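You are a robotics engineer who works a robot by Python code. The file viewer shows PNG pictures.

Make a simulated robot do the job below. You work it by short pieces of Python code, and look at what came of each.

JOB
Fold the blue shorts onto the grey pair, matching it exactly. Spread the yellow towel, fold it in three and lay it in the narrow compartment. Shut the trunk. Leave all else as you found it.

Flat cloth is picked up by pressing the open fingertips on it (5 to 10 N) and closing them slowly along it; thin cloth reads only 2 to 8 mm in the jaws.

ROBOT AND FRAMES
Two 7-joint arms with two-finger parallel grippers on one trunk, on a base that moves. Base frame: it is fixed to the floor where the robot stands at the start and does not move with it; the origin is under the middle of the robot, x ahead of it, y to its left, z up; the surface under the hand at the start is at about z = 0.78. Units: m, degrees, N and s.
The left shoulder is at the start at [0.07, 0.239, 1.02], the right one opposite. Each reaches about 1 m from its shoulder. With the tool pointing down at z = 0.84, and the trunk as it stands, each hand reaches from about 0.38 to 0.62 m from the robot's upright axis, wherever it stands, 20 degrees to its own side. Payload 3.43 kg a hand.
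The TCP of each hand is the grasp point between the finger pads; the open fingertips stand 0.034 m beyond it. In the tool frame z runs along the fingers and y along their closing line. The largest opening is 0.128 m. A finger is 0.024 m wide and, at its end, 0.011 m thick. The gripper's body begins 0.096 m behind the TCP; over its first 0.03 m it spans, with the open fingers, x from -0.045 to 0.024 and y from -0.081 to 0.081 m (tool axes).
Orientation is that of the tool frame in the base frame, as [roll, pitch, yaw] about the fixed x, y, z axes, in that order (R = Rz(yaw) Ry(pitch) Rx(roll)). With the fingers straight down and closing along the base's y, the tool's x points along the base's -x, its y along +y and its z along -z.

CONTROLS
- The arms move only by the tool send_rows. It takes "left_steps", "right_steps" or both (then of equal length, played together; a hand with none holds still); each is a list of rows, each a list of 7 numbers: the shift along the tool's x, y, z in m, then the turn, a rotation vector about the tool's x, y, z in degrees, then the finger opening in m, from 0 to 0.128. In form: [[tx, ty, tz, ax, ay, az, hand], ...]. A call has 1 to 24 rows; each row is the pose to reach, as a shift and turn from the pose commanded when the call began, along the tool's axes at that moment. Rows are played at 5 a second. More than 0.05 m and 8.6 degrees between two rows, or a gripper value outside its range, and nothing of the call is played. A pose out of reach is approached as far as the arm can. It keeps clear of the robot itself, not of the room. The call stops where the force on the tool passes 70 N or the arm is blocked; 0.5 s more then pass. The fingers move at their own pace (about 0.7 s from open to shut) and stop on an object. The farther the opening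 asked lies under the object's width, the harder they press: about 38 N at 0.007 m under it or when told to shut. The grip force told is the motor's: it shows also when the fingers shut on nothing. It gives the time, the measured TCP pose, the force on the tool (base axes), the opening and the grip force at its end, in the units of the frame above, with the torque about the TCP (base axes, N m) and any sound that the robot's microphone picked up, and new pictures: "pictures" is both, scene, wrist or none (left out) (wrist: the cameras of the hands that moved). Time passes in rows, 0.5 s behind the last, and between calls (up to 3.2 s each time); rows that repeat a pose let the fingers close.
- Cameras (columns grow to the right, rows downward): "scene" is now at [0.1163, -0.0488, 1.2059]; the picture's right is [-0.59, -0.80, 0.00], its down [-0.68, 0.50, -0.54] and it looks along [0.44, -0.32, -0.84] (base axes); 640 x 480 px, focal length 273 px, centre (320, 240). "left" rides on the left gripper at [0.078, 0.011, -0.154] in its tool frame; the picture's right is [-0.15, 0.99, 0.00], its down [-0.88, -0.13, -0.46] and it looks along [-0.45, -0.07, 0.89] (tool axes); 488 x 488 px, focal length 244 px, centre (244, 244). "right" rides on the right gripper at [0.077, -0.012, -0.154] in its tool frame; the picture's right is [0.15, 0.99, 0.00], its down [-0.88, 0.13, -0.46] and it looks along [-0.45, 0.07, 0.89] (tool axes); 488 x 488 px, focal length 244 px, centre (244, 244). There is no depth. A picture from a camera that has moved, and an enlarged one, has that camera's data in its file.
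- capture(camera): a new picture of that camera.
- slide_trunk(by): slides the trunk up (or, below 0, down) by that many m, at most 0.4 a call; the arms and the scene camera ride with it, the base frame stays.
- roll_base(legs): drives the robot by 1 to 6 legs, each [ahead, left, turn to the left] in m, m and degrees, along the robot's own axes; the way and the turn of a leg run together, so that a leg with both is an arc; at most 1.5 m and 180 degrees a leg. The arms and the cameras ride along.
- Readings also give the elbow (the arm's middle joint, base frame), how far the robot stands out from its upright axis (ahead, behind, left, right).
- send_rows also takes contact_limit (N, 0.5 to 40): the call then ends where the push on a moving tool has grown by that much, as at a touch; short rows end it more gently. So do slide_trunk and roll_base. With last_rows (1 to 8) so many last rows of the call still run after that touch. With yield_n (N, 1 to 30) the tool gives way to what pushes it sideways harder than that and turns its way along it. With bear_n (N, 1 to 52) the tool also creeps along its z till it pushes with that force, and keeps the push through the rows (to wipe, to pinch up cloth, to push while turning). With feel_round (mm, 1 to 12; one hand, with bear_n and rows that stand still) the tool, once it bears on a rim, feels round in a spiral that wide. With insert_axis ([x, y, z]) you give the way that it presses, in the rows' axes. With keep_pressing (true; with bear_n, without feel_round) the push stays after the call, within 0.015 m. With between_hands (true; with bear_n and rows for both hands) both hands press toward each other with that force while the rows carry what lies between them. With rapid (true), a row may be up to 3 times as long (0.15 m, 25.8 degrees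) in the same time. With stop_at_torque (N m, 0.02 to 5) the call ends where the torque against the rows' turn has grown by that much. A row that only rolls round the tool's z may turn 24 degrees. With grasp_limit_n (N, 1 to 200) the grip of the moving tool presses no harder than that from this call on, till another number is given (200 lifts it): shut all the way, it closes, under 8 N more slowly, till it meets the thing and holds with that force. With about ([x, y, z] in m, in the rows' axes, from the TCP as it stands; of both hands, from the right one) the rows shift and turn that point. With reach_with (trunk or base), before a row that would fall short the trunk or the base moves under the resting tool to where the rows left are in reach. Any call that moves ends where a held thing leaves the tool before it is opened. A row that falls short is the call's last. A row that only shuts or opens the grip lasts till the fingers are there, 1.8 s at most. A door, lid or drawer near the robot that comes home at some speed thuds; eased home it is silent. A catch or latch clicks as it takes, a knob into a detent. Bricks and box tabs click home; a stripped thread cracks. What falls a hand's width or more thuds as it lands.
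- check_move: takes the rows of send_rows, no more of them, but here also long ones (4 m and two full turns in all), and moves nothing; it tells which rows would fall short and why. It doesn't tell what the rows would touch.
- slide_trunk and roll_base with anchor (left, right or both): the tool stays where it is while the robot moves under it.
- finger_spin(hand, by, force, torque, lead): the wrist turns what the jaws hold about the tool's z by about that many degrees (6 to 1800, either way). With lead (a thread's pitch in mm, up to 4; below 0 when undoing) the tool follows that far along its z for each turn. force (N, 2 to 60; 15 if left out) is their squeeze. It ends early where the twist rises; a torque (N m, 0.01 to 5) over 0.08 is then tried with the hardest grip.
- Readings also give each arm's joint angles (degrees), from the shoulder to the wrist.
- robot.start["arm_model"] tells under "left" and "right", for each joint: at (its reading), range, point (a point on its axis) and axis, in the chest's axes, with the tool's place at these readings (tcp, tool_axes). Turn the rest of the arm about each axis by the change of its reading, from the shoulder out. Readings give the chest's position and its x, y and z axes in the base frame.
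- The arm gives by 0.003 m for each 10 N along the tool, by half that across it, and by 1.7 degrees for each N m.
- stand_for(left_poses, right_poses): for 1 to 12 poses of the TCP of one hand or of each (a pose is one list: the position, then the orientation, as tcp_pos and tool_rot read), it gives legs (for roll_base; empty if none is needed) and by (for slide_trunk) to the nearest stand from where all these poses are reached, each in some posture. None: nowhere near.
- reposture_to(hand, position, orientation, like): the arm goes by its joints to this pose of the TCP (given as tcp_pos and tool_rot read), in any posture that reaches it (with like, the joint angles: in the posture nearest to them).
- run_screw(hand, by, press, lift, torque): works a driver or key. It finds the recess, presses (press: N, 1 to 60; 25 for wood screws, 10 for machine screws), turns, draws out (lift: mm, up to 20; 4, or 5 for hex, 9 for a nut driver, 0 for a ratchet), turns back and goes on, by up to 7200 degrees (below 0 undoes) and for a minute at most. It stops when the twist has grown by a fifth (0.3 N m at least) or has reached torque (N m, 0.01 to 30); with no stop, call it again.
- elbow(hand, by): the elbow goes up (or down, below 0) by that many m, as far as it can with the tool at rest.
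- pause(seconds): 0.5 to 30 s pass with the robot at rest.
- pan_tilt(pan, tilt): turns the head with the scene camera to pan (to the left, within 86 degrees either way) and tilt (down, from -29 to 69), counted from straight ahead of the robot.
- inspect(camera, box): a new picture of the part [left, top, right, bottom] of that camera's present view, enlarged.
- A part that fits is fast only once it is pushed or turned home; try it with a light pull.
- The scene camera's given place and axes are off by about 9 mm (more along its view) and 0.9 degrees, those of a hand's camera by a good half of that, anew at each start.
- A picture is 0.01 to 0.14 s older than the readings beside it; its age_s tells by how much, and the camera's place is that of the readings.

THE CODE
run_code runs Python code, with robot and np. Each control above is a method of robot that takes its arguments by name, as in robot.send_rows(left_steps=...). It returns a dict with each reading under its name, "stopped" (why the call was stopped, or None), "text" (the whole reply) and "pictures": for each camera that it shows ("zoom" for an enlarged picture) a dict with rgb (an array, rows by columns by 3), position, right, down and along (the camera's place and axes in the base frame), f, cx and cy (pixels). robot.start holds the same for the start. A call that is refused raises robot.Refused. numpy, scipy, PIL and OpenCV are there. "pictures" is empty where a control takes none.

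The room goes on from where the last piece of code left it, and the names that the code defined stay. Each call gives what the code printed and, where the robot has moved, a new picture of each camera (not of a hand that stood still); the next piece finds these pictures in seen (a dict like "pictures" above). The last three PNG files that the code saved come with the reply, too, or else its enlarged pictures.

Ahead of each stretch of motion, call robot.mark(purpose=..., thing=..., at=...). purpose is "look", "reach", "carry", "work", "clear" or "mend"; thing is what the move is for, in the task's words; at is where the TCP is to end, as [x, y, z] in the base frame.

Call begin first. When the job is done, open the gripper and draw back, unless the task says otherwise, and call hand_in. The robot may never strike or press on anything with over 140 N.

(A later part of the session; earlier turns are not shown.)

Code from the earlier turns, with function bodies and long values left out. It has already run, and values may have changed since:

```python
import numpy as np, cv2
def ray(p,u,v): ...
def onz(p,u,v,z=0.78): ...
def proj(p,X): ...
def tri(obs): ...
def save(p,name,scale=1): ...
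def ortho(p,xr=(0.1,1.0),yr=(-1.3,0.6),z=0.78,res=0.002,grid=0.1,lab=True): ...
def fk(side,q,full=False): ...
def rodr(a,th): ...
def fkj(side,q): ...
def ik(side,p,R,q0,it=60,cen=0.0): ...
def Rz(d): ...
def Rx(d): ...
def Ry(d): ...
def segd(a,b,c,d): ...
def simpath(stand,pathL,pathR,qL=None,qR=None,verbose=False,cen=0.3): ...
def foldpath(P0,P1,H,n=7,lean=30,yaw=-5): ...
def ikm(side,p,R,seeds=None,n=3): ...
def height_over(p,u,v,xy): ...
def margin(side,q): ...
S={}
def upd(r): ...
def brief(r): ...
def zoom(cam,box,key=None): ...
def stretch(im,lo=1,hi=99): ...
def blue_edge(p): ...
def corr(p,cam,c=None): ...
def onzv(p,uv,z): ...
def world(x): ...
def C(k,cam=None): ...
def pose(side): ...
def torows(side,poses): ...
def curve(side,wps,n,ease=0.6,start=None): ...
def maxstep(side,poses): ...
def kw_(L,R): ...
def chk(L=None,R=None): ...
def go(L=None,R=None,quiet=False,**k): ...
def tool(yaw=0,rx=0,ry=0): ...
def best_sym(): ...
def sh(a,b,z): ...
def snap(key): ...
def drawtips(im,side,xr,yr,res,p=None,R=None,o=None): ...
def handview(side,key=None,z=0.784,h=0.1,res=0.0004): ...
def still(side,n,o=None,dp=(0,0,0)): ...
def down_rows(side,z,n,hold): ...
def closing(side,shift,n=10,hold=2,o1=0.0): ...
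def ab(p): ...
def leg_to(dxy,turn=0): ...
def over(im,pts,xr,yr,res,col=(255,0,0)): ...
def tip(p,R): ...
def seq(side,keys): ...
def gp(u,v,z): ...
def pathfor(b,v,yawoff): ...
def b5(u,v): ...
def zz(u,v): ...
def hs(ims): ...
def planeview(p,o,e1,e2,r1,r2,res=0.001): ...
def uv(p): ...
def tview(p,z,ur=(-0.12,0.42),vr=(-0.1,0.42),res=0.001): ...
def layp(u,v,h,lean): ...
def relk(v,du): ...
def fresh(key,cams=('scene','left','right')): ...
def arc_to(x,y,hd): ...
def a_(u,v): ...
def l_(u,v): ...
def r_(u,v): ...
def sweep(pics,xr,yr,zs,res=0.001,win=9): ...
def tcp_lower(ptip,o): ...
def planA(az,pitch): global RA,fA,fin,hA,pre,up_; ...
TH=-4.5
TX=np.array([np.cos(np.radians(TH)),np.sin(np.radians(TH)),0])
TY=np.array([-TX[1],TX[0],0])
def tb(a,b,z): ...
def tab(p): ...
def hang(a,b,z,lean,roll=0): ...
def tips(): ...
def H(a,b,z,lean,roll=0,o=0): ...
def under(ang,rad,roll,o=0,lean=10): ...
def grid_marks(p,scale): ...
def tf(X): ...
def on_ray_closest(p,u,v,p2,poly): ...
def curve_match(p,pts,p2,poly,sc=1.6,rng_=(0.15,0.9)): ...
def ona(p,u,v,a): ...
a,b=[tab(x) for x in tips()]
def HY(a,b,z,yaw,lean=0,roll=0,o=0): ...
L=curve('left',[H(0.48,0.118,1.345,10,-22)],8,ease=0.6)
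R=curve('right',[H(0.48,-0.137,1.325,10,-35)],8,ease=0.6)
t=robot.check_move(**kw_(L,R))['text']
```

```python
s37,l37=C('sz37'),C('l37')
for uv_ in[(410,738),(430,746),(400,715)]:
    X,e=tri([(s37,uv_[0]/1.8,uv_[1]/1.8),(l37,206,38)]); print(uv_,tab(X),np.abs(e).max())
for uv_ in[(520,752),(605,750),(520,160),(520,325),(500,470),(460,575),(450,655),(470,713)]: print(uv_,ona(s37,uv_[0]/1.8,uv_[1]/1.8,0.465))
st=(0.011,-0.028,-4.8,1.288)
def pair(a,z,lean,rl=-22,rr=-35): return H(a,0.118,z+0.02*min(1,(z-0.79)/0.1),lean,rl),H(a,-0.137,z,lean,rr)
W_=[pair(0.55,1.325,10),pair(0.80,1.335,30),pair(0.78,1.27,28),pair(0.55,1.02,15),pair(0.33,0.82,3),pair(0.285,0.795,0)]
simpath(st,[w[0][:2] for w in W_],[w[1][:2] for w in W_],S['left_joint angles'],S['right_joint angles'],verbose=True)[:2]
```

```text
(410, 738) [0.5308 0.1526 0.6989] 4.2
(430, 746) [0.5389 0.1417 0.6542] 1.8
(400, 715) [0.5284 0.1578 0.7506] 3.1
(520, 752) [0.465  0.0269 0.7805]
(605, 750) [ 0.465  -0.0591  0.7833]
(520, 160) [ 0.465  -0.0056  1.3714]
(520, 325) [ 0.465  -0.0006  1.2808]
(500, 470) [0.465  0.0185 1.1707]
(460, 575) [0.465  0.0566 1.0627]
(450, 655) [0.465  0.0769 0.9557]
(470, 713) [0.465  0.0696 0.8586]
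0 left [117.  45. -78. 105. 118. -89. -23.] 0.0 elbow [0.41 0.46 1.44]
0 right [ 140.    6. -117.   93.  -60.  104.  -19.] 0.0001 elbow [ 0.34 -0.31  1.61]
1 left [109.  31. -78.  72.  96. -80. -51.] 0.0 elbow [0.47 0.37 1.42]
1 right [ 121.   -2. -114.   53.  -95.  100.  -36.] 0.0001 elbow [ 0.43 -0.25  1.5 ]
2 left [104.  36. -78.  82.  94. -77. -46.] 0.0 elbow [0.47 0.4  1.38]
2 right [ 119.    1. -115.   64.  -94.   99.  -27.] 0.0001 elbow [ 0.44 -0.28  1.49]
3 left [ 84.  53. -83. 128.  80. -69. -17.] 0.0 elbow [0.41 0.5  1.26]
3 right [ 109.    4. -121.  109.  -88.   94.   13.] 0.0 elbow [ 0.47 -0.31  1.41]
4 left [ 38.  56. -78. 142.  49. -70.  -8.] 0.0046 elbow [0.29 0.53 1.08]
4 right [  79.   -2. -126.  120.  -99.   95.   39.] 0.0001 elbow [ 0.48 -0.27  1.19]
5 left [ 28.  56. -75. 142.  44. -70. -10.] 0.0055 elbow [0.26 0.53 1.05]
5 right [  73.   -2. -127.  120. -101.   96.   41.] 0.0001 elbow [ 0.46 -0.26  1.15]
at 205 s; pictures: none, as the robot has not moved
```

```python
r1c=C('r1')
for zt in(0.2,0.28): print('column foot (robot at 0,0,-34.7)',[ (Rz(-34.7).T@onz(r1c,u,v,zt)).round(3) for u,v in((356,27),(418,38))], 'base front',(Rz(-34.7).T@onz(r1c,345,130,zt)).round(3))
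W_=[pair(0.60,1.45,10),pair(0.875,1.40,30),pair(0.87,1.34,28),pair(0.6,1.07,15),pair(0.33,0.82,3),pair(0.285,0.795,0)]
for st in[(0.066,-0.032,-4.8,1.42)]:
    w,d,q=simpath(st,[w[0][:2] for w in W_],[w[1][:2] for w in W_],S['left_joint angles'],S['right_joint angles'],verbose=True); print(w,d)
    W2=[(H(a,0.12,z,0),H(a,-0.14,z,0)) for a,z in((0.28,0.782),(0.46,0.95),(0.64,0.79))]
    print(simpath(st,[w[0][:2] for w in W2],[w[1][:2] for w in W2],q['left'],q['right'],verbose=True)[:2])
W2=[(H(a,0.12,z,0),H(a,-0.14,z,0)) for a,z in((0.84,0.782),(0.66,0.95),(0.47,0.79))]
print(simpath((0.066,-0.032,-4.8,1.22),[w[0][:2] for w in W2],[w[1][:2] for w in W2],q['left'],q['right'],verbose=True)[:2])
```

```text
column foot (robot at 0,0,-34.7) [array([-0.075, -0.089,  0.2  ]), array([-0.078,  0.162,  0.2  ])] base front [ 0.275 -0.013  0.2  ]
column foot (robot at 0,0,-34.7) [array([-0.05 , -0.114,  0.28 ]), array([-0.052,  0.12 ,  0.28 ])] base front [ 0.277 -0.044  0.28 ]
0 left [117.  45. -78. 107. 118. -89. -22.] 0.0 elbow [0.46 0.46 1.57]
0 right [ 140.    6. -117.   95.  -60.  104.  -18.] 0.0001 elbow [ 0.4  -0.31  1.74]
1 left [103.  32. -78.  74.  92. -75. -52.] 0.0 elbow [0.54 0.37 1.51]
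1 right [ 115.   -2. -114.   54.  -99.   97.  -33.] 0.0001 elbow [ 0.51 -0.26  1.59]
2 left [ 97.  34. -77.  78.  89. -73. -50.] 0.0 elbow [0.54 0.38 1.47]
2 right [ 111.   -1. -114.   58. -100.   97.  -29.] 0.0001 elbow [ 0.52 -0.27  1.56]
3 left [ 72.  53. -83. 127.  69. -65. -17.] 0.0 elbow [0.45 0.5  1.34]
3 right [  98.    4. -122.  106.  -97.   94.   17.] 0.0 elbow [ 0.54 -0.31  1.47]
4 left [ 26.  54. -88. 130.  28. -57.  -8.] 0.0 elbow [0.3  0.52 1.17]
4 right [  59.   -1. -130.  108. -116.   99.   37.] 0.0001 elbow [ 0.47 -0.27  1.18]
5 left [ 15.  53. -82. 128.  27. -57. -12.] 0.0 elbow [0.26 0.52 1.15]
5 right [  53.   -1. -130.  106. -118.   99.   37.] 0.0001 elbow [ 0.44 -0.27  1.15]
8.157538875673328e-05 0.16833381789896165
0 left [ 18.  39. -86. 127.  21. -90.  -3.] 0.0001 elbow [0.29 0.43 1.08]
0 right [  40.   31. -113.  126. -154.   83.   18.] 0.0002 elbow [ 0.33 -0.49  1.12]
1 left [ 60.  39. -92. 130.  59. -89.   2.] 0.0001 elbow [0.48 0.42 1.24]
1 right [  68.   33. -102.  128. -119.   83.    8.] 0.0001 elbow [ 0.44 -0.51  1.28]
2 left [ 53.  27. -88.  81.  59. -71. -31.] 0.0 elbow [0.48 0.34 1.18]
2 right [  60.   22.  -99.   79. -115.   66.  -26.] 0.0 elbow [ 0.45 -0.44  1.21]
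(np.float64(0.00016139666728979114), np.float64(0.2599040237078281))
0 left [ 73.  13. -80.  46.  74. -83. -57.] 0.0 elbow [0.56 0.23 1.1 ]
0 right [ 79.   9. -97.  43. -91.  76. -55.] 0.0 elbow [ 0.53 -0.34  1.13]
1 left [ 92.  34. -93. 103.  91. -88. -21.] 0.0 elbow [0.54 0.38 1.23]
1 right [ 96.  29. -99. 101. -86.  83. -19.] 0.0 elbow [ 0.48 -0.48  1.26]
2 left [  74.   38. -102.  132.   66.  -83.    6.] 0.0001 elbow [0.51 0.41 1.11]
2 right [  77.   33. -105.  130. -113.   81.   10.] 0.0001 elbow [ 0.46 -0.51  1.13]
(np.float64(7.101164346043125e-05), np.float64(0.2598830530835244))
at 205 s; pictures: none, as the robot has not moved
```

```python
robot.mark(purpose='work',thing='yellow towel',at=list(pair(0.278,0.795,0)[1][0]))
r=robot.slide_trunk(by=0.12); upd(r)
r=robot.roll_base(legs=[[0.115,0,0]]); upd(r)
print([tab(x) for x in tips()])
W_=[pair(0.865,1.395,28)]
L=curve('left',[w[0] for w in W_],16,ease=1.0); R=curve('right',[w[1] for w in W_],16,ease=1.0)
t=robot.check_move(**kw_(L,R))['text']; print(t)
if 'every row' in t:
    r=go(L,R)
    r=robot.pan_tilt(pan=0,tilt=54); upd(r)
```

```text
[array([0.5937, 0.119 , 1.466 ]), array([ 0.5951, -0.1356,  1.446 ])]
every row is in reach
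t 213.5 stopped: None
left p [0.8598 0.0638 1.4421] rot [150.5, 19.3, 74.8] F [-0.8, -1.5, 0.2] open 0.003 grip 38.3 q [104.2, 33.0, -77.3, 76.4, 94.0, -77.7, -49.6]
right p [ 0.842  -0.1841  1.4191] rot [147.2, 30.6, 67.2] F [-1.8, 0.4, -0.7] open 0.003 grip 37.8 q [123.0, -3.8, -126.5, 58.0, -83.9, 91.9, -31.6]
base [0.07, -0.0313, -4.6] chest [0.076, -0.0299, 1.4075]
  > left joints allow a turn about the tool's z of: [120.0, -220.0]
  > right joints allow a turn about the tool's z of: [200.0, -140.0]
at 215 s; pictures: scene, right, left
```

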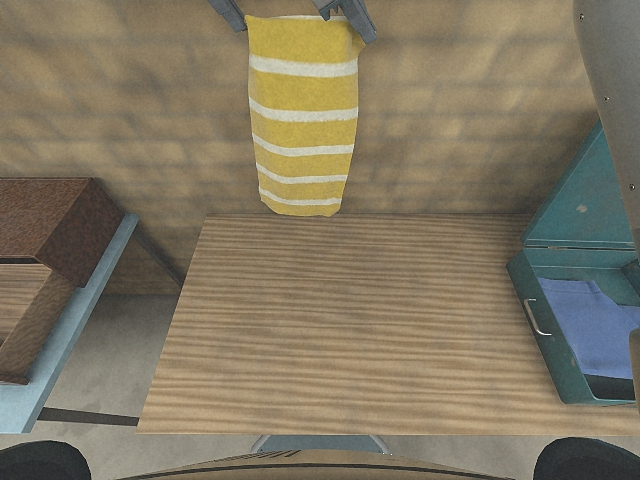

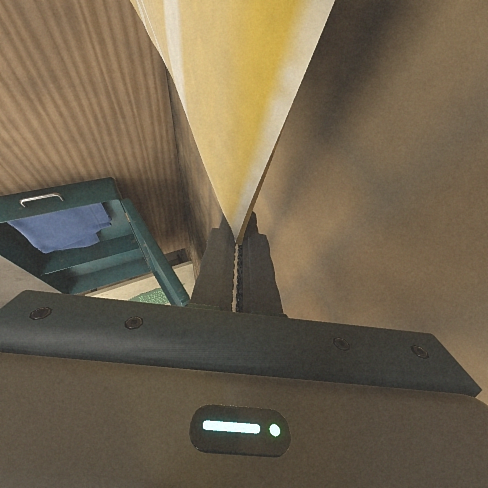

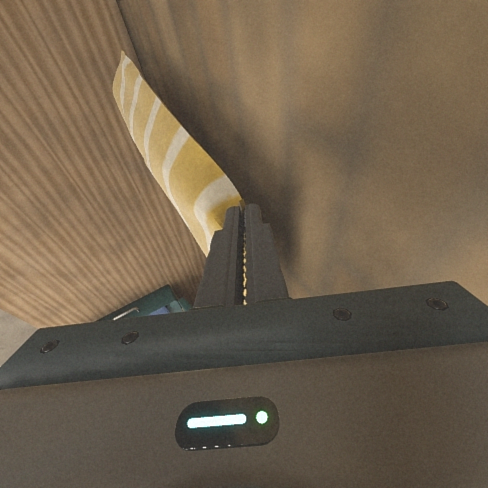

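```python
W_=[pair(0.865,1.36,28),pair(0.83,1.315,26),pair(0.72,1.22,21),pair(0.56,1.075,14)]
L=curve('left',[w[0] for w in W_],16,ease=0.6); R=curve('right',[w[1] for w in W_],16,ease=0.6)
t=robot.check_move(**kw_(L,R))['text']; print(t,maxstep('left',L))
if 'every row' in t:
    r=go(L,R); fresh('38')
    save(zoom('scene',[170,150,450,360],'sz38'),'a.png',1.6)
```

```text
every row is in reach (np.float64(0.037437131010566276), np.float64(1.3036221816802027))
t 221.3 stopped: None
left p [0.5614 0.0855 1.1242] rot [164.4, 21.4, 79.8] F [-0.3, -0.5, -0.3] open 0.003 grip 37.7 q [79.1, 54.7, -90.5, 135.9, 67.4, -64.0, -8.4]
right p [ 0.5428 -0.1614  1.1008] rot [162.8, 33.8, 76.1] F [-0.6, 0.7, -0.3] open 0.003 grip 38.0 q [107.9, -1.8, -129.4, 115.3, -88.8, 84.3, 24.2]
base [0.07, -0.0313, -4.6] chest [0.0746, -0.0293, 1.4082]
  > left joints allow a turn about the tool's z of: [170.0, -190.0]
  > right joints allow a turn about the tool's z of: [150.0, -190.0]
at 222 s; pictures: scene, right, left, a.png
```

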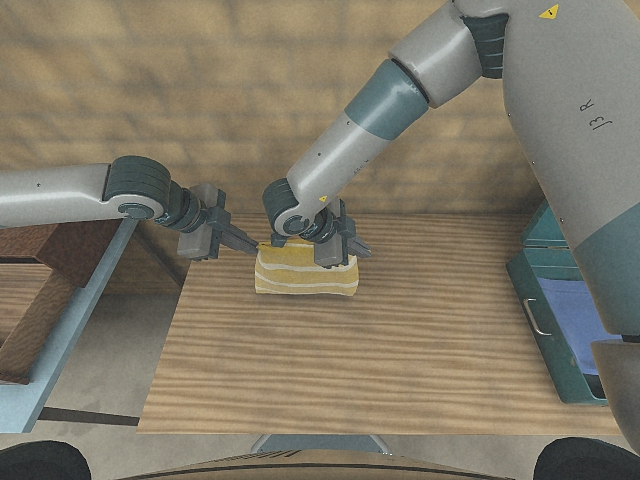

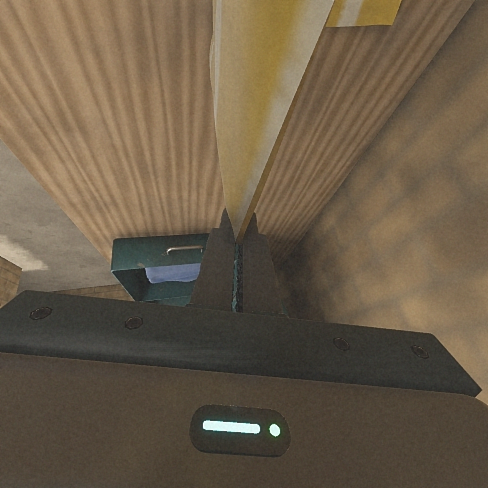

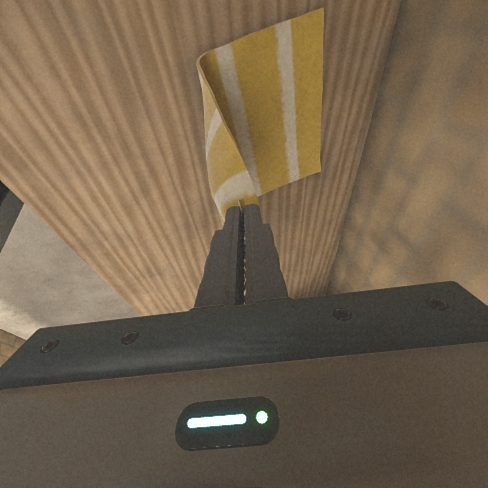

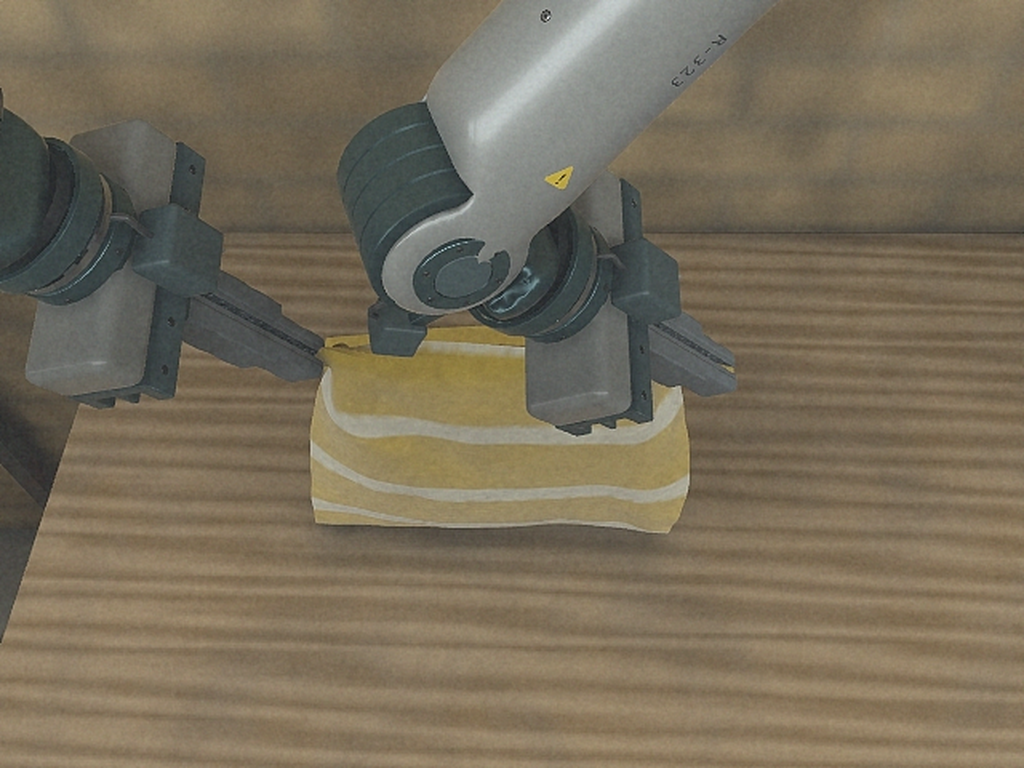

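```python
l38,r38=C('l38'),C('r38')
for nm,(u,v) in dict(A=(324,8),B=(320,171),s1a=(291,20),s1b=(276,26),s2a=(232,43),s2b=(215,50),s1aR=(299,179),s1bR=(288,183)).items(): print(nm,tab(onz(l38,u,v,0.784)))
print('B right cam',tab(onz(r38,394,25,0.784)))
def tabview(p,z=0.784,ar=(0.18,0.96),br=(-0.3,0.3),res=0.001):
    return planeview(p,[0,0,z],-TY,TX,(-br[1],-br[0]),ar,res)
save(tabview(l38),'a.png')
```

```text
A [0.8015 0.193  0.784 ]
B [ 0.8268 -0.1012  0.784 ]
s1a [0.7472 0.1884 0.784 ]
s1b [0.7227 0.1858 0.784 ]
s2a [0.6511 0.1786 0.784 ]
s2b [0.6236 0.1754 0.784 ]
s1aR [ 0.7713 -0.1054  0.784 ]
s1bR [ 0.7423 -0.107   0.784 ]
B right cam [ 0.8336 -0.1009  0.784 ]
at 222 s; pictures: a.png
```

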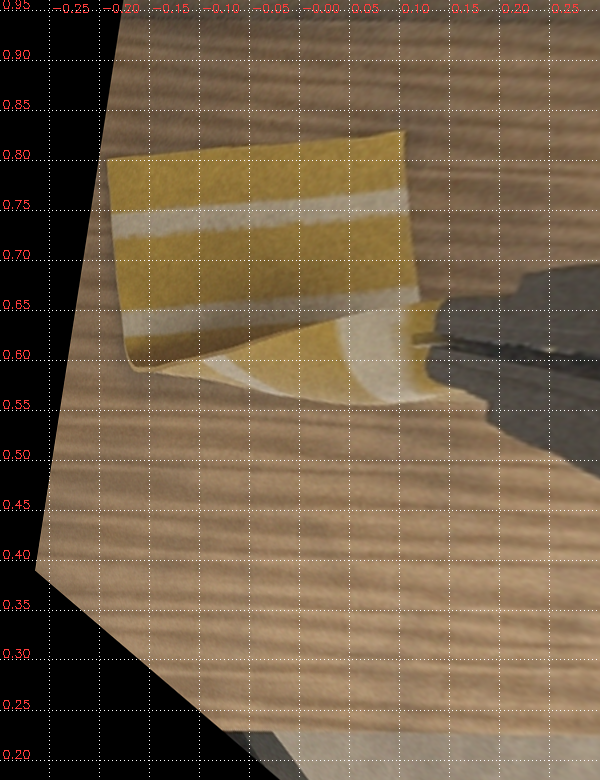

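```python
def pair2(f,z,lean):
    aL_,aR_=0.56+(0.264-0.56)*f,0.56+(0.289-0.56)*f
    return HY(aL_,0.118+0.006*f,z+0.018*(1-f),5*f,lean,-22),HY(aR_,-0.137+0.004*f,z,5*f,lean,-35)
W_=[pair2(0.5,0.935,7),pair2(0.88,0.822,2),pair2(1,0.797,0)]
L=curve('left',[w[0] for w in W_],14,ease=0.7); R=curve('right',[w[1] for w in W_],14,ease=0.7)
t=robot.check_move(**kw_(L,R))['text']; print(t,maxstep('left',L))
if 'every row' in t:
    r=go(L,R); fresh('39')
    save(hs([tabview(C('s39')),tabview(C('l39'))]),'a.png')
    save(stretch(hs([zoom('left',[150,110,350,310],'lz39')['rgb'],zoom('right',[130,90,370,330],'rz39')['rgb']])),'b.png',1.5)
```

```text
every row is in reach (np.float64(0.04121943397653113), np.float64(1.7263079453461685))
t 225.1 stopped: None
left p [0.2726 0.1161 0.8301] rot [-178.0, 22.2, 90.9] F [0.4, -1.3, -0.3] open 0.0022 grip 37.9 q [31.0, 54.0, -106.0, 132.4, 15.7, -53.0, 11.2]
right p [ 0.2783 -0.1346  0.8262] rot [-176.4, 34.5, 91.6] F [0.5, 2.6, 1.4] open 0.003 grip 37.2 q [58.5, -5.0, -134.8, 109.0, -112.4, 93.4, 37.5]
base [0.07, -0.0313, -4.6] chest [0.0725, -0.0289, 1.4084]
  > left joints allow a turn about the tool's z of: [220.0, -260.0]
  > right joints allow a turn about the tool's z of: [140.0, -210.0]
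at 225 s; pictures: scene, right, left, a.png, b.png
```

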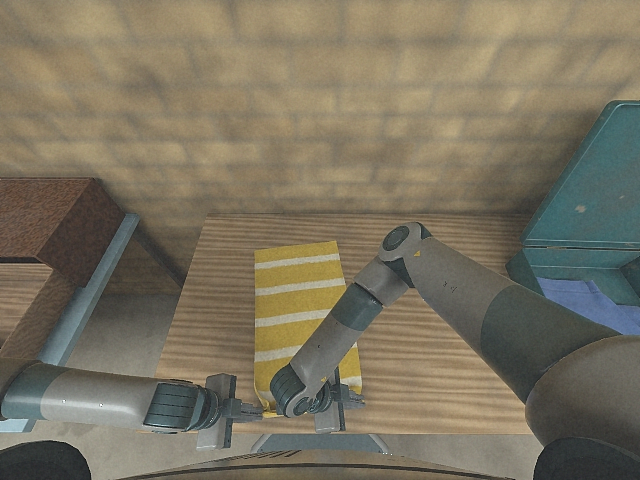

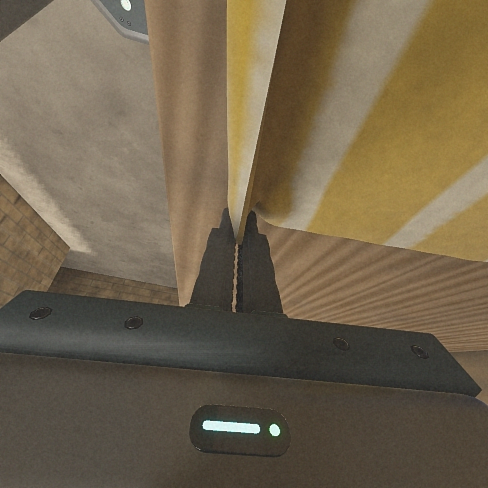

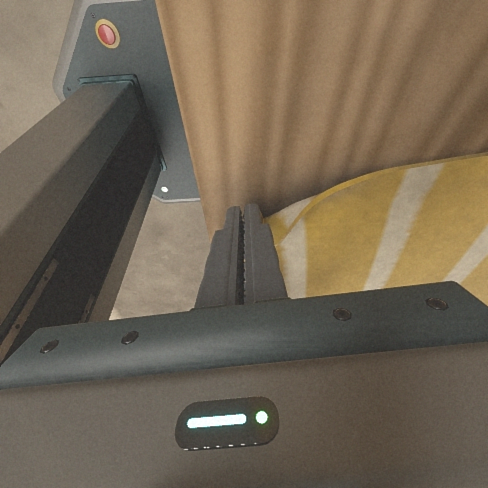

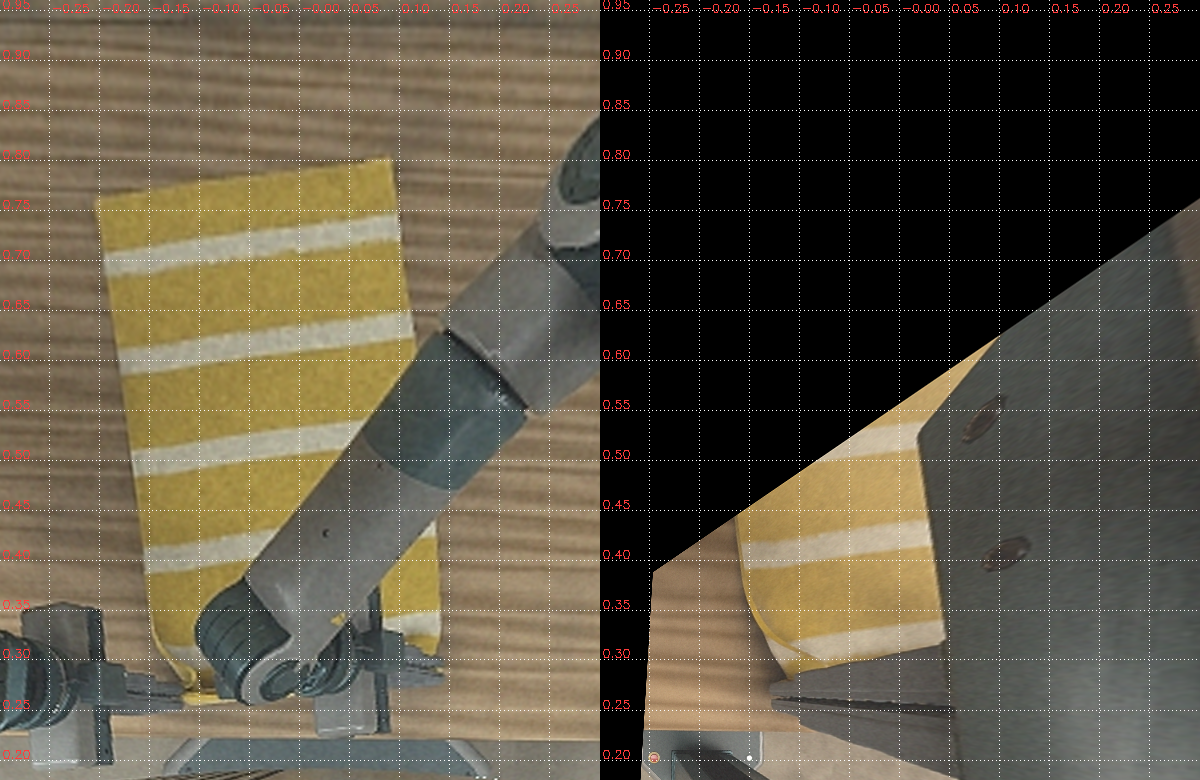

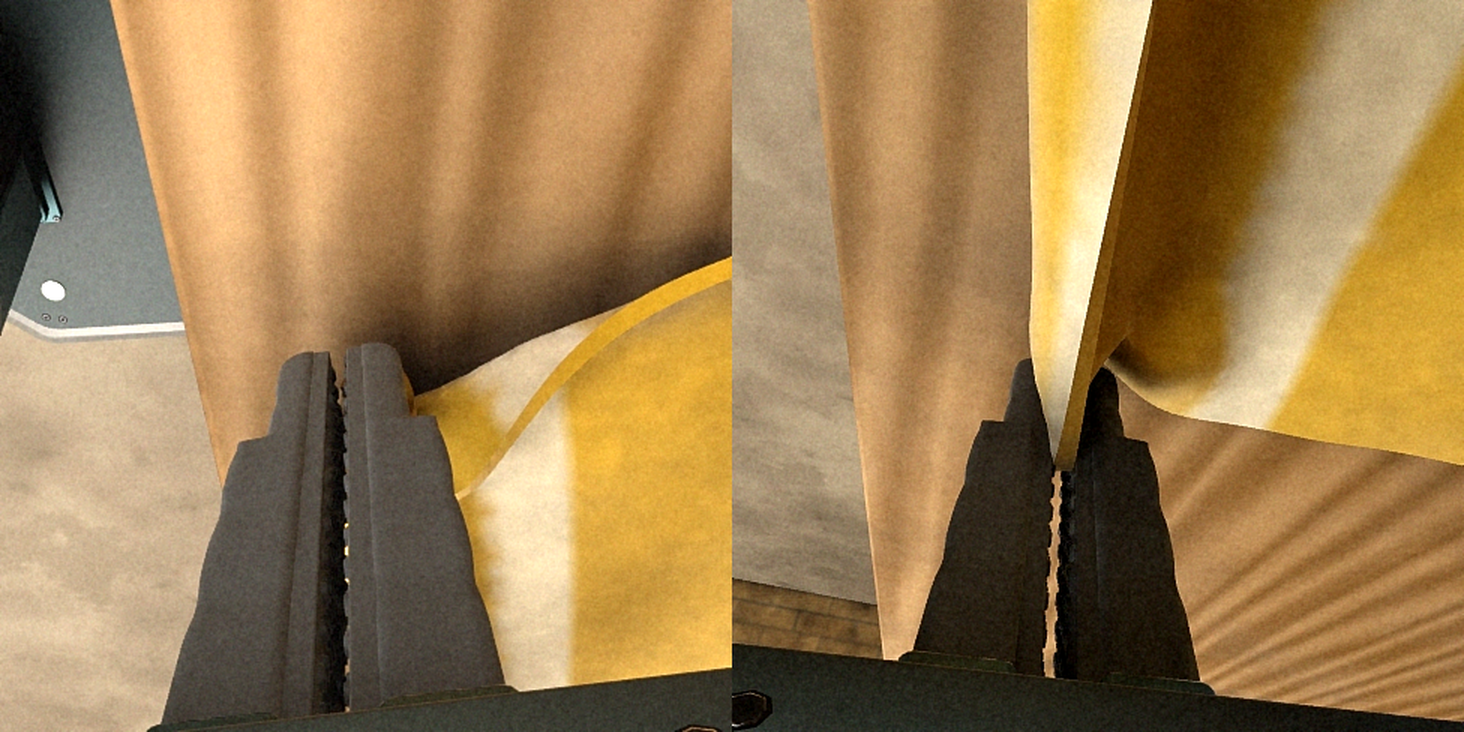

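```python
robot.mark(purpose='clear',thing='yellow towel',at=list(tb(0.27,0.11,0.95)))
L=seq('left',[(3,)+HY(0.252,0.126,0.797,5,0,-22,0.03),(5,)+HY(0.222,0.148,0.803,5,-8,-18,0.03),(7,)+HY(0.245,0.15,0.89,6,-3,-3,0.045)])
R=seq('right',[(3,)+HY(0.277,-0.133,0.797,5,0,-35,0.03),(5,)+HY(0.238,-0.14,0.803,5,-8,-30,0.03),(7,)+HY(0.27,-0.15,0.89,6,-3,-3,0.045)])
t=robot.check_move(**kw_(L,R))['text']; print(t,maxstep('right',R))
if 'every row' in t:
    r=go(L,R); fresh('40')
    save(hs([tabview(C('s40')),tabview(C('l40')),tabview(C('r40'))]),'a.png')
    save(zoom('scene',[200,220,420,450],'sz40'),'b.png',1.5)
```

```text
left hand would fall short: row 13, 14, 15 (row 13: joint 4 at its end (1 is at the shoulder); short by 0.011 m and 2.0 degrees; the last pose is in reach with the trunk moved by 0.05 m; with reach_with the robot looks for a place from which the rows are in reach) (np.float64(0.014239011204923135), np.float64(3.9166047442010377))
at 225 s; pictures: scene
```

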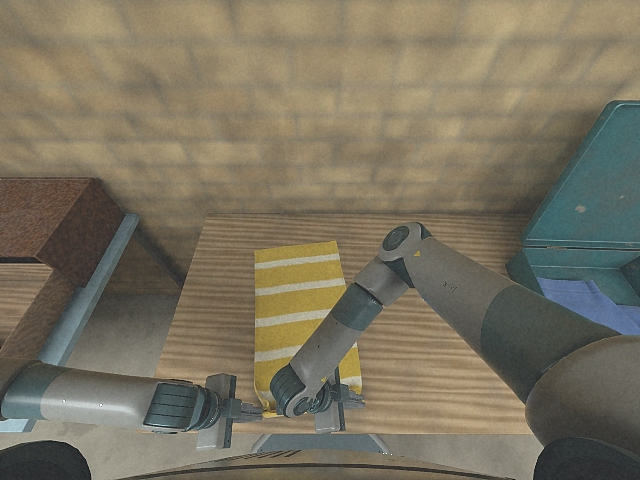

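```python
L=seq('left',[(3,)+HY(0.252,0.126,0.797,5,0,-22,0.03),(5,)+HY(0.222,0.148,0.803,5,-8,-18,0.03),(7,)+HY(0.245,0.15,0.85,6,-5,-3,0.045)])
R=seq('right',[(3,)+HY(0.277,-0.133,0.797,5,0,-35,0.03),(5,)+HY(0.238,-0.14,0.803,5,-8,-30,0.03),(7,)+HY(0.27,-0.15,0.85,6,-5,-3,0.045)])
t=robot.check_move(**kw_(L,R))['text']; print(t,maxstep('right',R))
if 'every row' in t:
    r=go(L,R); fresh('40')
    save(hs([tabview(C('s40')),tabview(C('l40')),tabview(C('r40'))]),'a.png')
    save(zoom('scene',[200,220,420,450],'sz40'),'b.png',1.5)
```

```text
every row is in reach (np.float64(0.009321756345195472), np.float64(3.8784966649182406))
t 229.8 stopped: None
left p [0.2598 0.1319 0.8834] rot [-174.4, 2.1, 91.5] F [-0.5, -0.3, -0.5] open 0.0448 grip 0.2 q [38.0, 44.7, -107.4, 142.6, 29.4, -86.8, 19.8]
right p [ 0.2614 -0.1691  0.8834] rot [-174.7, 2.6, 91.7] F [-0.2, 0.6, -0.8] open 0.0451 grip 0.0 q [59.7, 22.8, -127.5, 137.2, -139.5, 82.5, 31.1]
base [0.07, -0.0313, -4.6] chest [0.0726, -0.0304, 1.4076]
  > left joints allow a turn about the tool's z of: [220.0, -230.0]
  > right joints allow a turn about the tool's z of: [190.0, -220.0]
at 230 s; pictures: scene, right, left, a.png, b.png
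```

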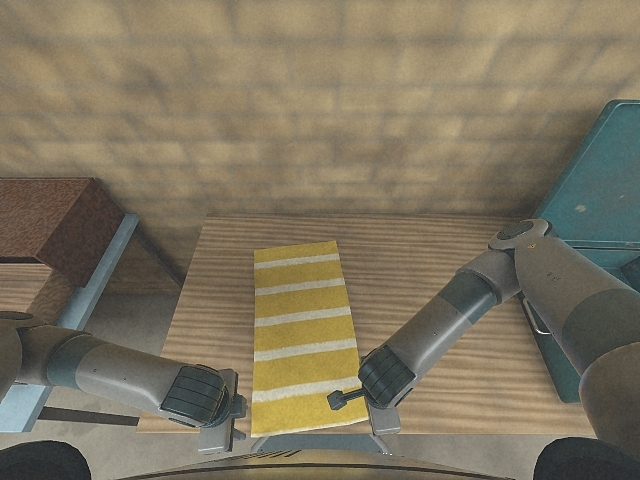

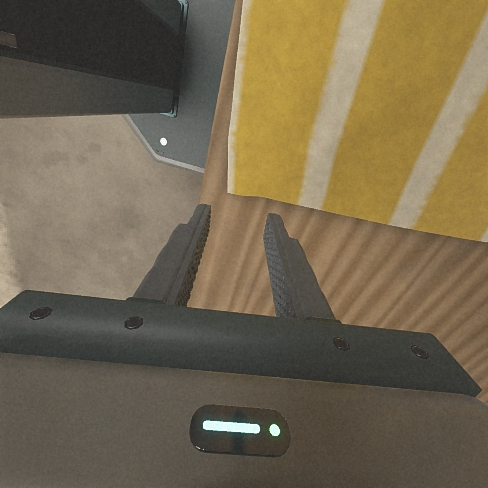

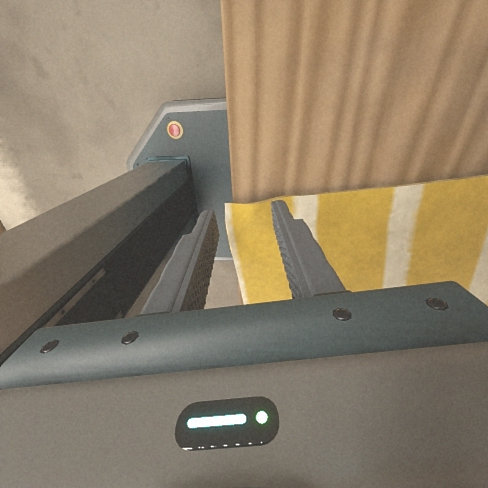

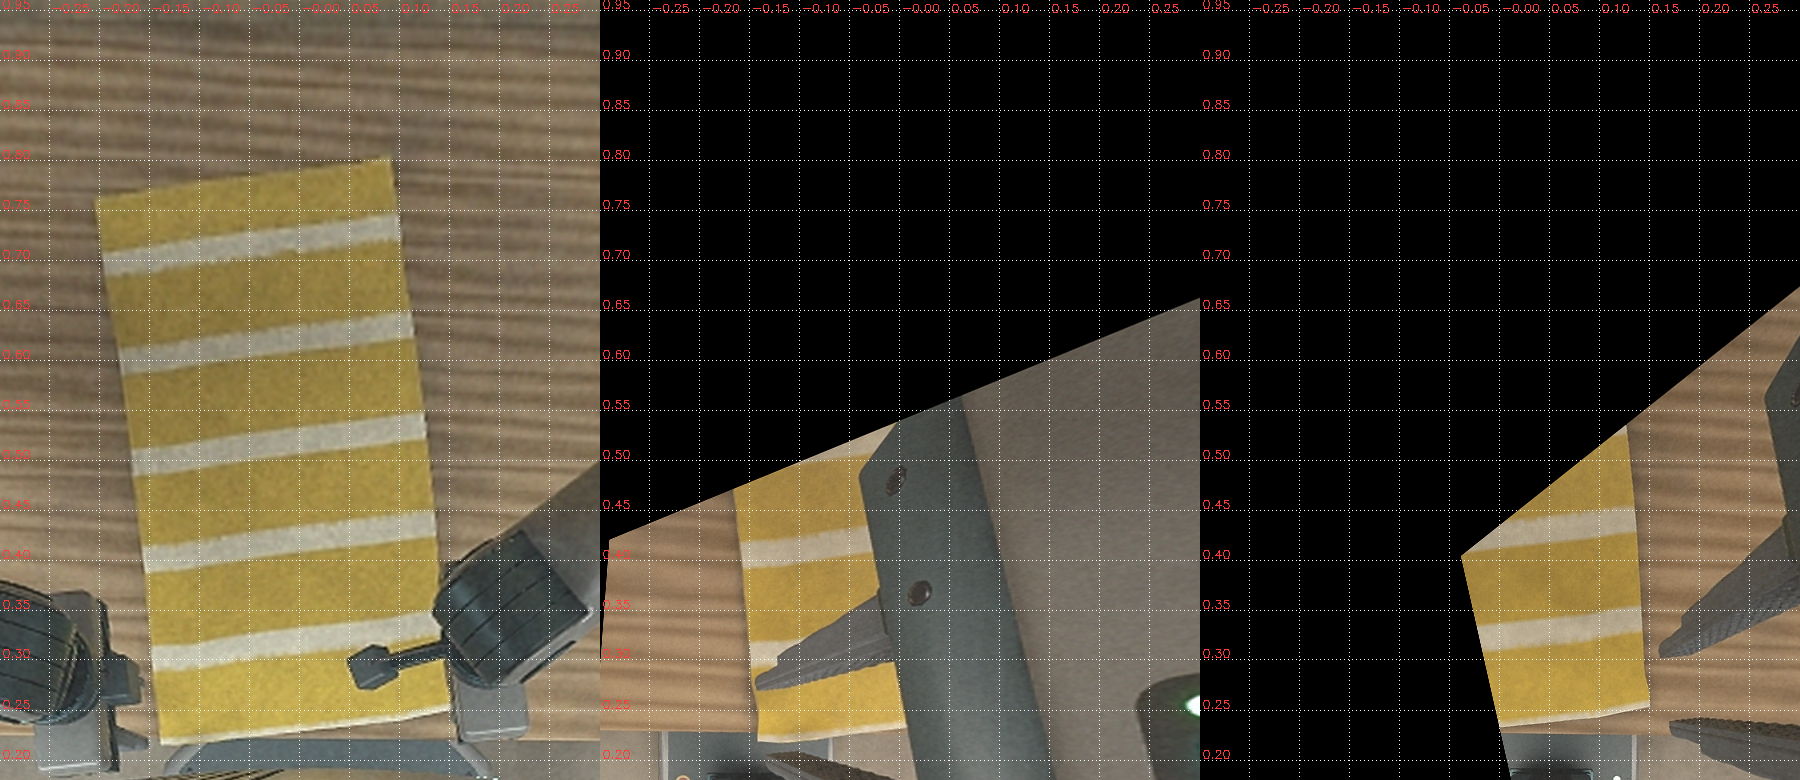

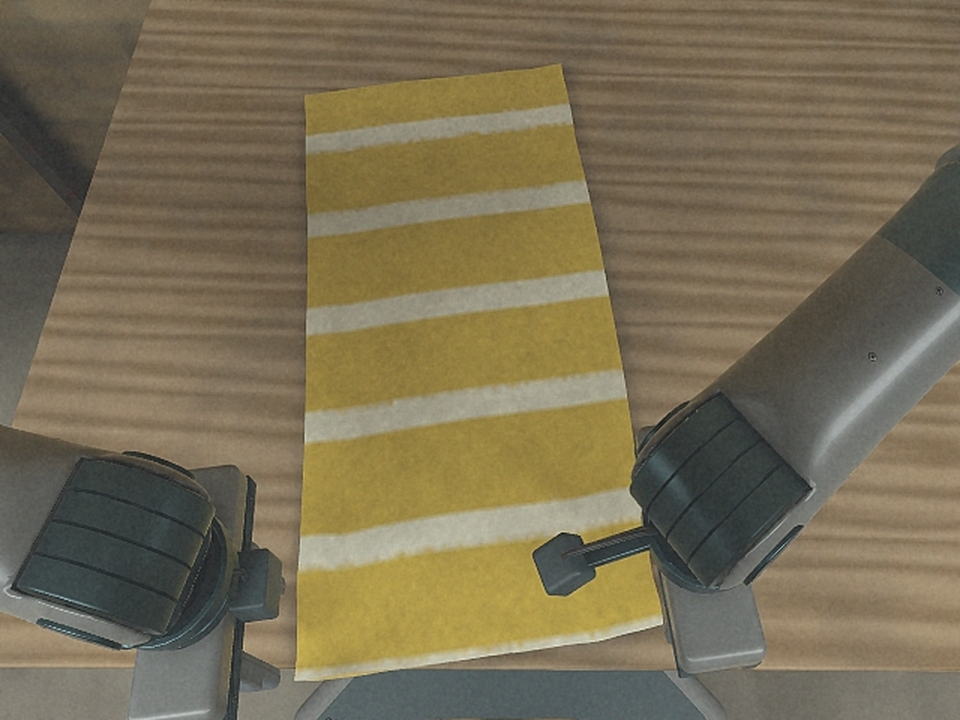

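```python
s40=C('sz40')
cA,cB_=[onz(s40,u/1.5,v/1.5,0.784) for u,v in((305,96),(561,64))]
cC_=onz(C('l40'),225,204,0.784); cD=onz(C('r40'),227.5,192,0.784)
print([tab(x) for x in(cA,cB_,cC_,cD)], tab(onz(s40,295/1.5,681/1.5,0.784)))
WO=(cC_+cD)/2; WO[2]=0; WS=(cA+cB_)/2-WO; WS[2]=0; WL=np.linalg.norm(WS); WS/=WL; WT=np.array([-WS[1],WS[0],0]); wth=np.degrees(np.arctan2(WS[1],WS[0]))
def wp(s,t,z): return WO+s*WS+t*WT+np.array([0,0,z])
def st_(p): return np.array([(p-WO)@WS,(p-WO)@WT,p[2]])
print(WL,wth,[st_(x) for x in(cA,cB_,cC_,cD)])
def HW(s,t,z,o=0,lean=0):
    R=Rz(wth)@Ry(-lean)@tool(-90); return (tip(wp(s,t,z),R),R,o)
tL,tR=0.125,-0.125
robot.mark(purpose='reach',thing='yellow towel',at=list(HW(0.01,tL,0.783)[0]))
L=curve('left',[HW(0.012,tL+0.004,0.812,0.05),HW(0.012,tL,0.789,0.05)],7,ease=0.6); R=curve('right',[HW(0.012,tR-0.004,0.812,0.05),HW(0.012,tR,0.789,0.05)],7,ease=0.6)
t=robot.check_move(**kw_(L,R))['text']; print(t)
if 'every row' in t:
    r=go(L,R,quiet=True); print(r['left_ft_force'],r['right_ft_force'])
    r=go(still('left',5),still('right',5),bear_n=6); fresh('41',('left','right'))
    save(hs([handview('left','l41',z=0.784,h=0.08),handview('right','r41',z=0.784,h=0.08)]),'a.png',1.4)
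```

```text
[array([0.7605, 0.2059, 0.784 ]), array([ 0.8032, -0.09  ,  0.784 ]), array([0.2194, 0.1419, 0.784 ]), array([ 0.2536, -0.1488,  0.784 ])] [0.2154 0.1396 0.784 ]
0.5487918239175714 1.9230364483426439 [array([0.5441, 0.1494, 0.784 ]), array([ 0.5535, -0.1494,  0.784 ]), array([-0.0008,  0.1464,  0.784 ]), array([ 0.0008, -0.1464,  0.784 ])]
every row is in reach
[0.3, -0.7, 0.6] [-1.0, 1.0, 0.0]
t 232.9 stopped: None
left p [0.2432 0.1026 0.8172] rot [179.8, 0.0, 92.3] F [0.5, -0.6, 5.5] open 0.05 grip 0.3 q [30.6, 36.9, -110.0, 132.3, 17.3, -88.8, 23.1]
right p [ 0.2513 -0.1459  0.8168] rot [179.7, 0.3, 92.2] F [-0.3, 0.5, 7.6] open 0.05 grip 0.0 q [51.8, 20.3, -130.8, 128.4, -152.7, 80.7, 31.7]
base [0.07, -0.0313, -4.6] chest [0.0718, -0.0306, 1.4091]
  > left joints allow a turn about the tool's z of: [230.0, -250.0]
  > right joints allow a turn about the tool's z of: [180.0, -220.0]
at 233 s; pictures: scene, right, left, a.png
```

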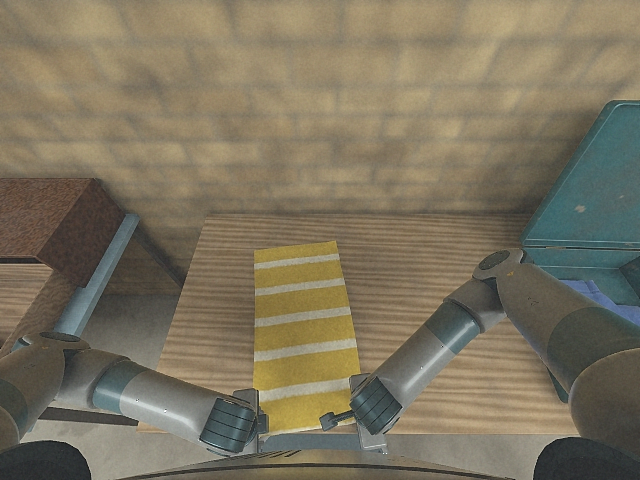

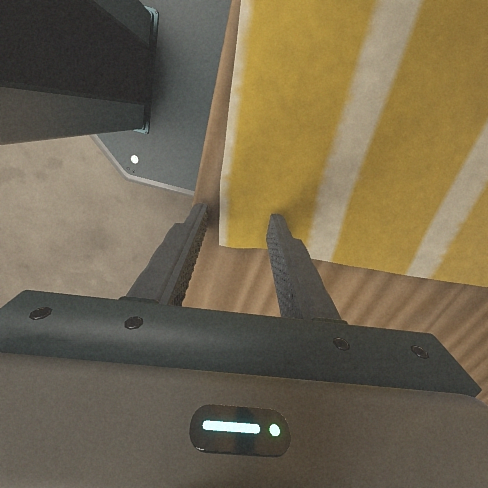

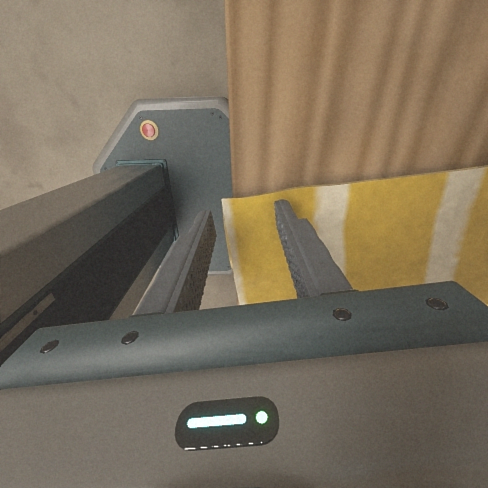

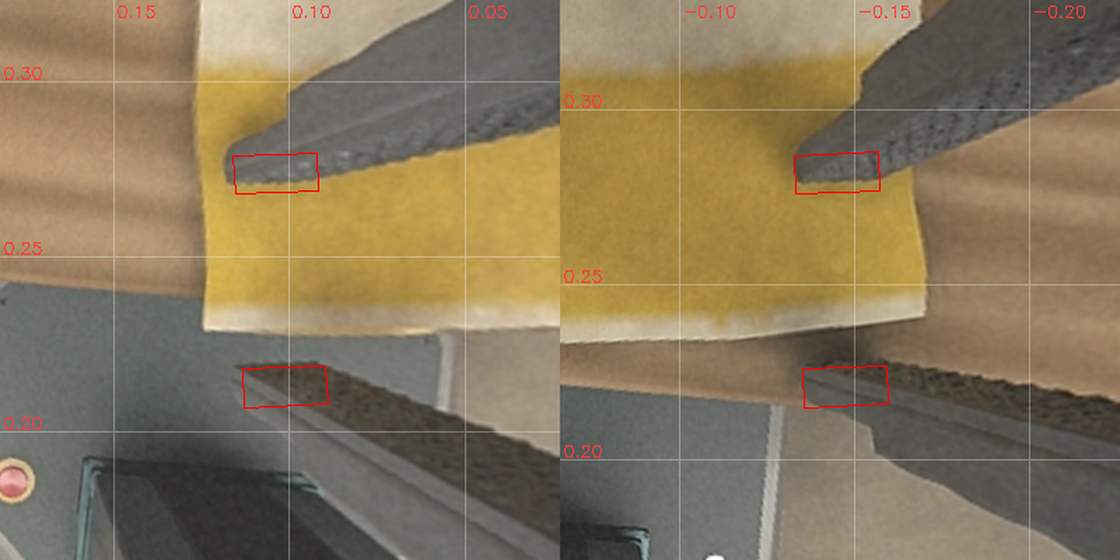

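```python
r=go(closing('left',0.02*WS,n=8,hold=2),closing('right',0.02*WS,n=8,hold=2),bear_n=6)
save(stretch(hs([zoom('left',[170,140,320,290])['rgb'],zoom('right',[170,140,320,290])['rgb']])),'a.png',1.4)
print([st_(x) for x in tips()])
```

```text
t 235.0 stopped: None
left p [0.2621 0.1036 0.8174] rot [-179.9, 0.2, 92.2] F [-1.9, -0.2, 5.2] open 0.0059 grip 6.0 q [32.5, 37.7, -108.6, 131.6, 20.2, -87.0, 21.4]
right p [ 0.2703 -0.1455  0.8171] rot [180.0, 0.0, 91.9] F [-2.9, 0.8, 6.6] open 0.0063 grip 7.8 q [53.5, 21.0, -129.5, 127.3, -150.4, 78.4, 29.7]
base [0.07, -0.0313, -4.6] chest [0.0714, -0.0305, 1.4088]
  > left joints allow a turn about the tool's z of: [230.0, -250.0]
  > right joints allow a turn about the tool's z of: [190.0, -220.0]
[array([0.0307, 0.1245, 0.7834]), array([ 0.0306, -0.1246,  0.7831])]
at 235 s; pictures: scene, right, left, a.png
```

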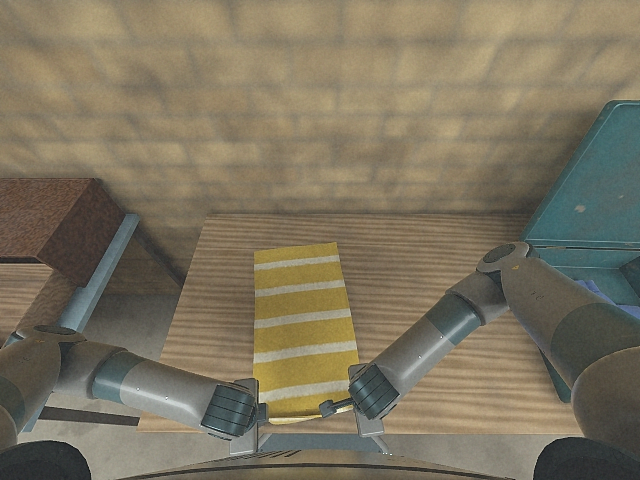

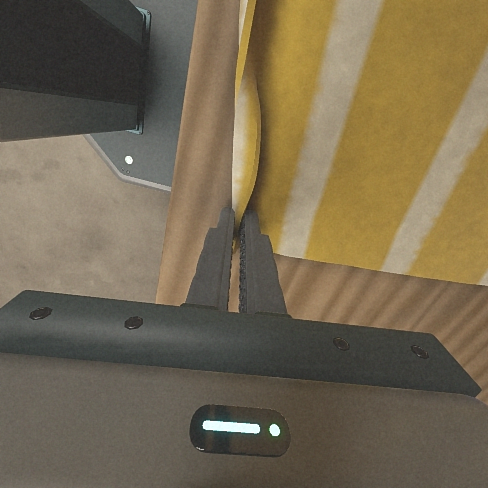

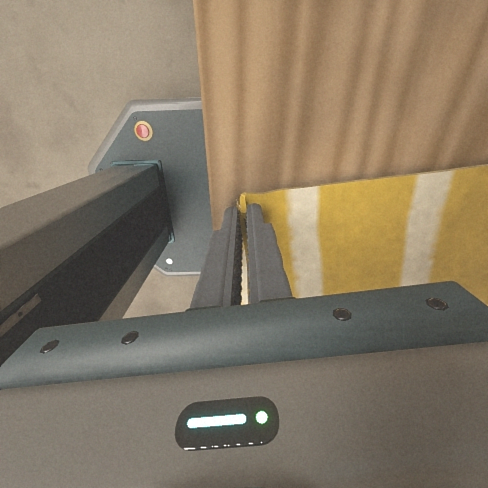

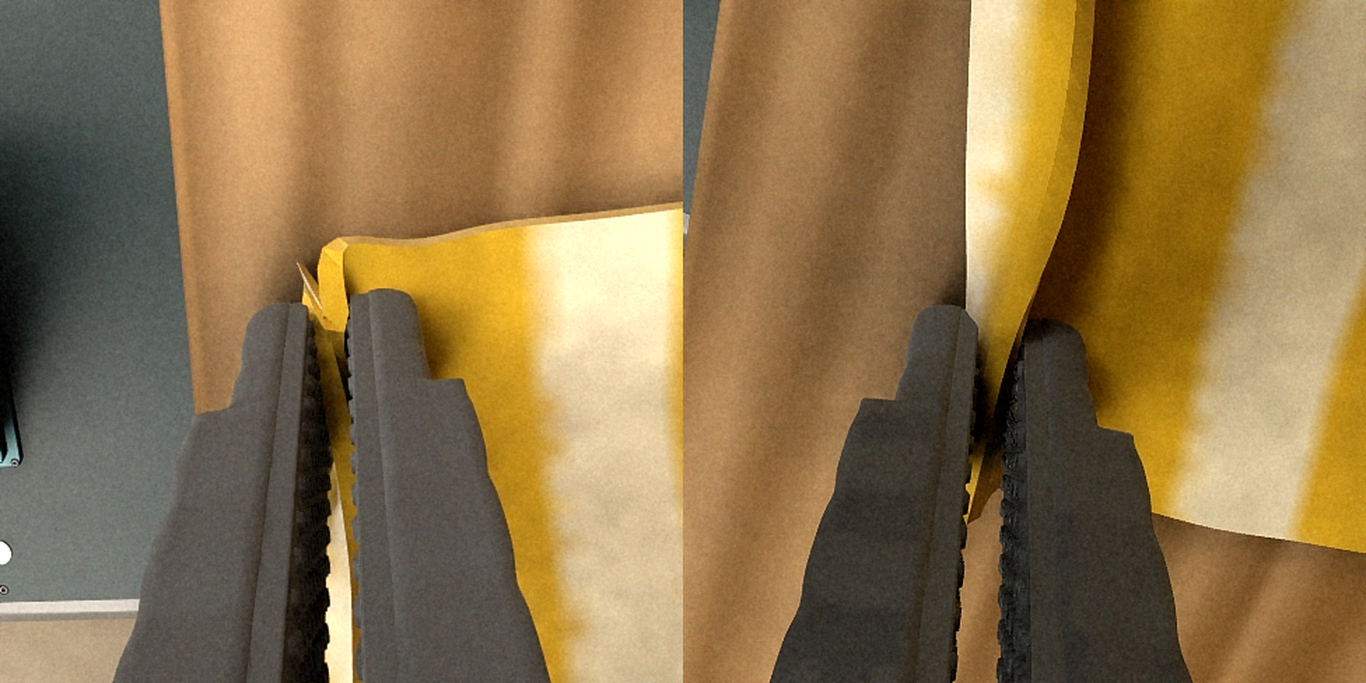

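```python
robot.mark(purpose='work',thing='yellow towel',at=list(HW(0.308,tL,0.796)[0]))
way=[(0.06,0.822,0),(0.125,0.885,-3),(0.185,0.912,-7),(0.25,0.872,-11),(0.298,0.812,-15),(0.308,0.796,-15)]
L=curve('left',[HW(s,tL+0.001,z,0,l) for s,z,l in way],20,ease=0.7); R=curve('right',[HW(s,tR-0.001,z,0,l) for s,z,l in way],20,ease=0.7)
t=robot.check_move(**kw_(L,R))['text']; print(t)
def wview(p,z=0.79,sr=(-0.05,0.6),tr=(-0.22,0.22),res=0.001): return planeview(p,WO+[0,0,z],-WT,WS,tr,sr,res)
if 'every row' in t:
    r=go(L,R); fresh('42')
    save(hs([wview(C(k)) for k in('s42','l42','r42')]),'a.png')
```

```text
every row is in reach
t 240.5 stopped: None
left p [0.5499 0.1146 0.8282] rot [-165.1, -0.2, 91.8] F [-0.4, -0.6, 0.0] open 0.0056 grip 5.7 q [53.4, 35.2, -91.4, 93.8, 71.4, -76.2, -22.9]
right p [ 0.5583 -0.1378  0.8272] rot [-165.3, -0.2, 92.0] F [-1.1, 2.0, -0.5] open 0.0059 grip 6.2 q [68.5, 16.0, -114.2, 82.5, -94.5, 64.6, -27.3]
base [0.07, -0.0313, -4.6] chest [0.0748, -0.0305, 1.4074]
  > left joints allow a turn about the tool's z of: [150.0, -220.0]
  > right joints allow a turn about the tool's z of: [200.0, -140.0]
at 241 s; pictures: scene, right, left, a.png
```

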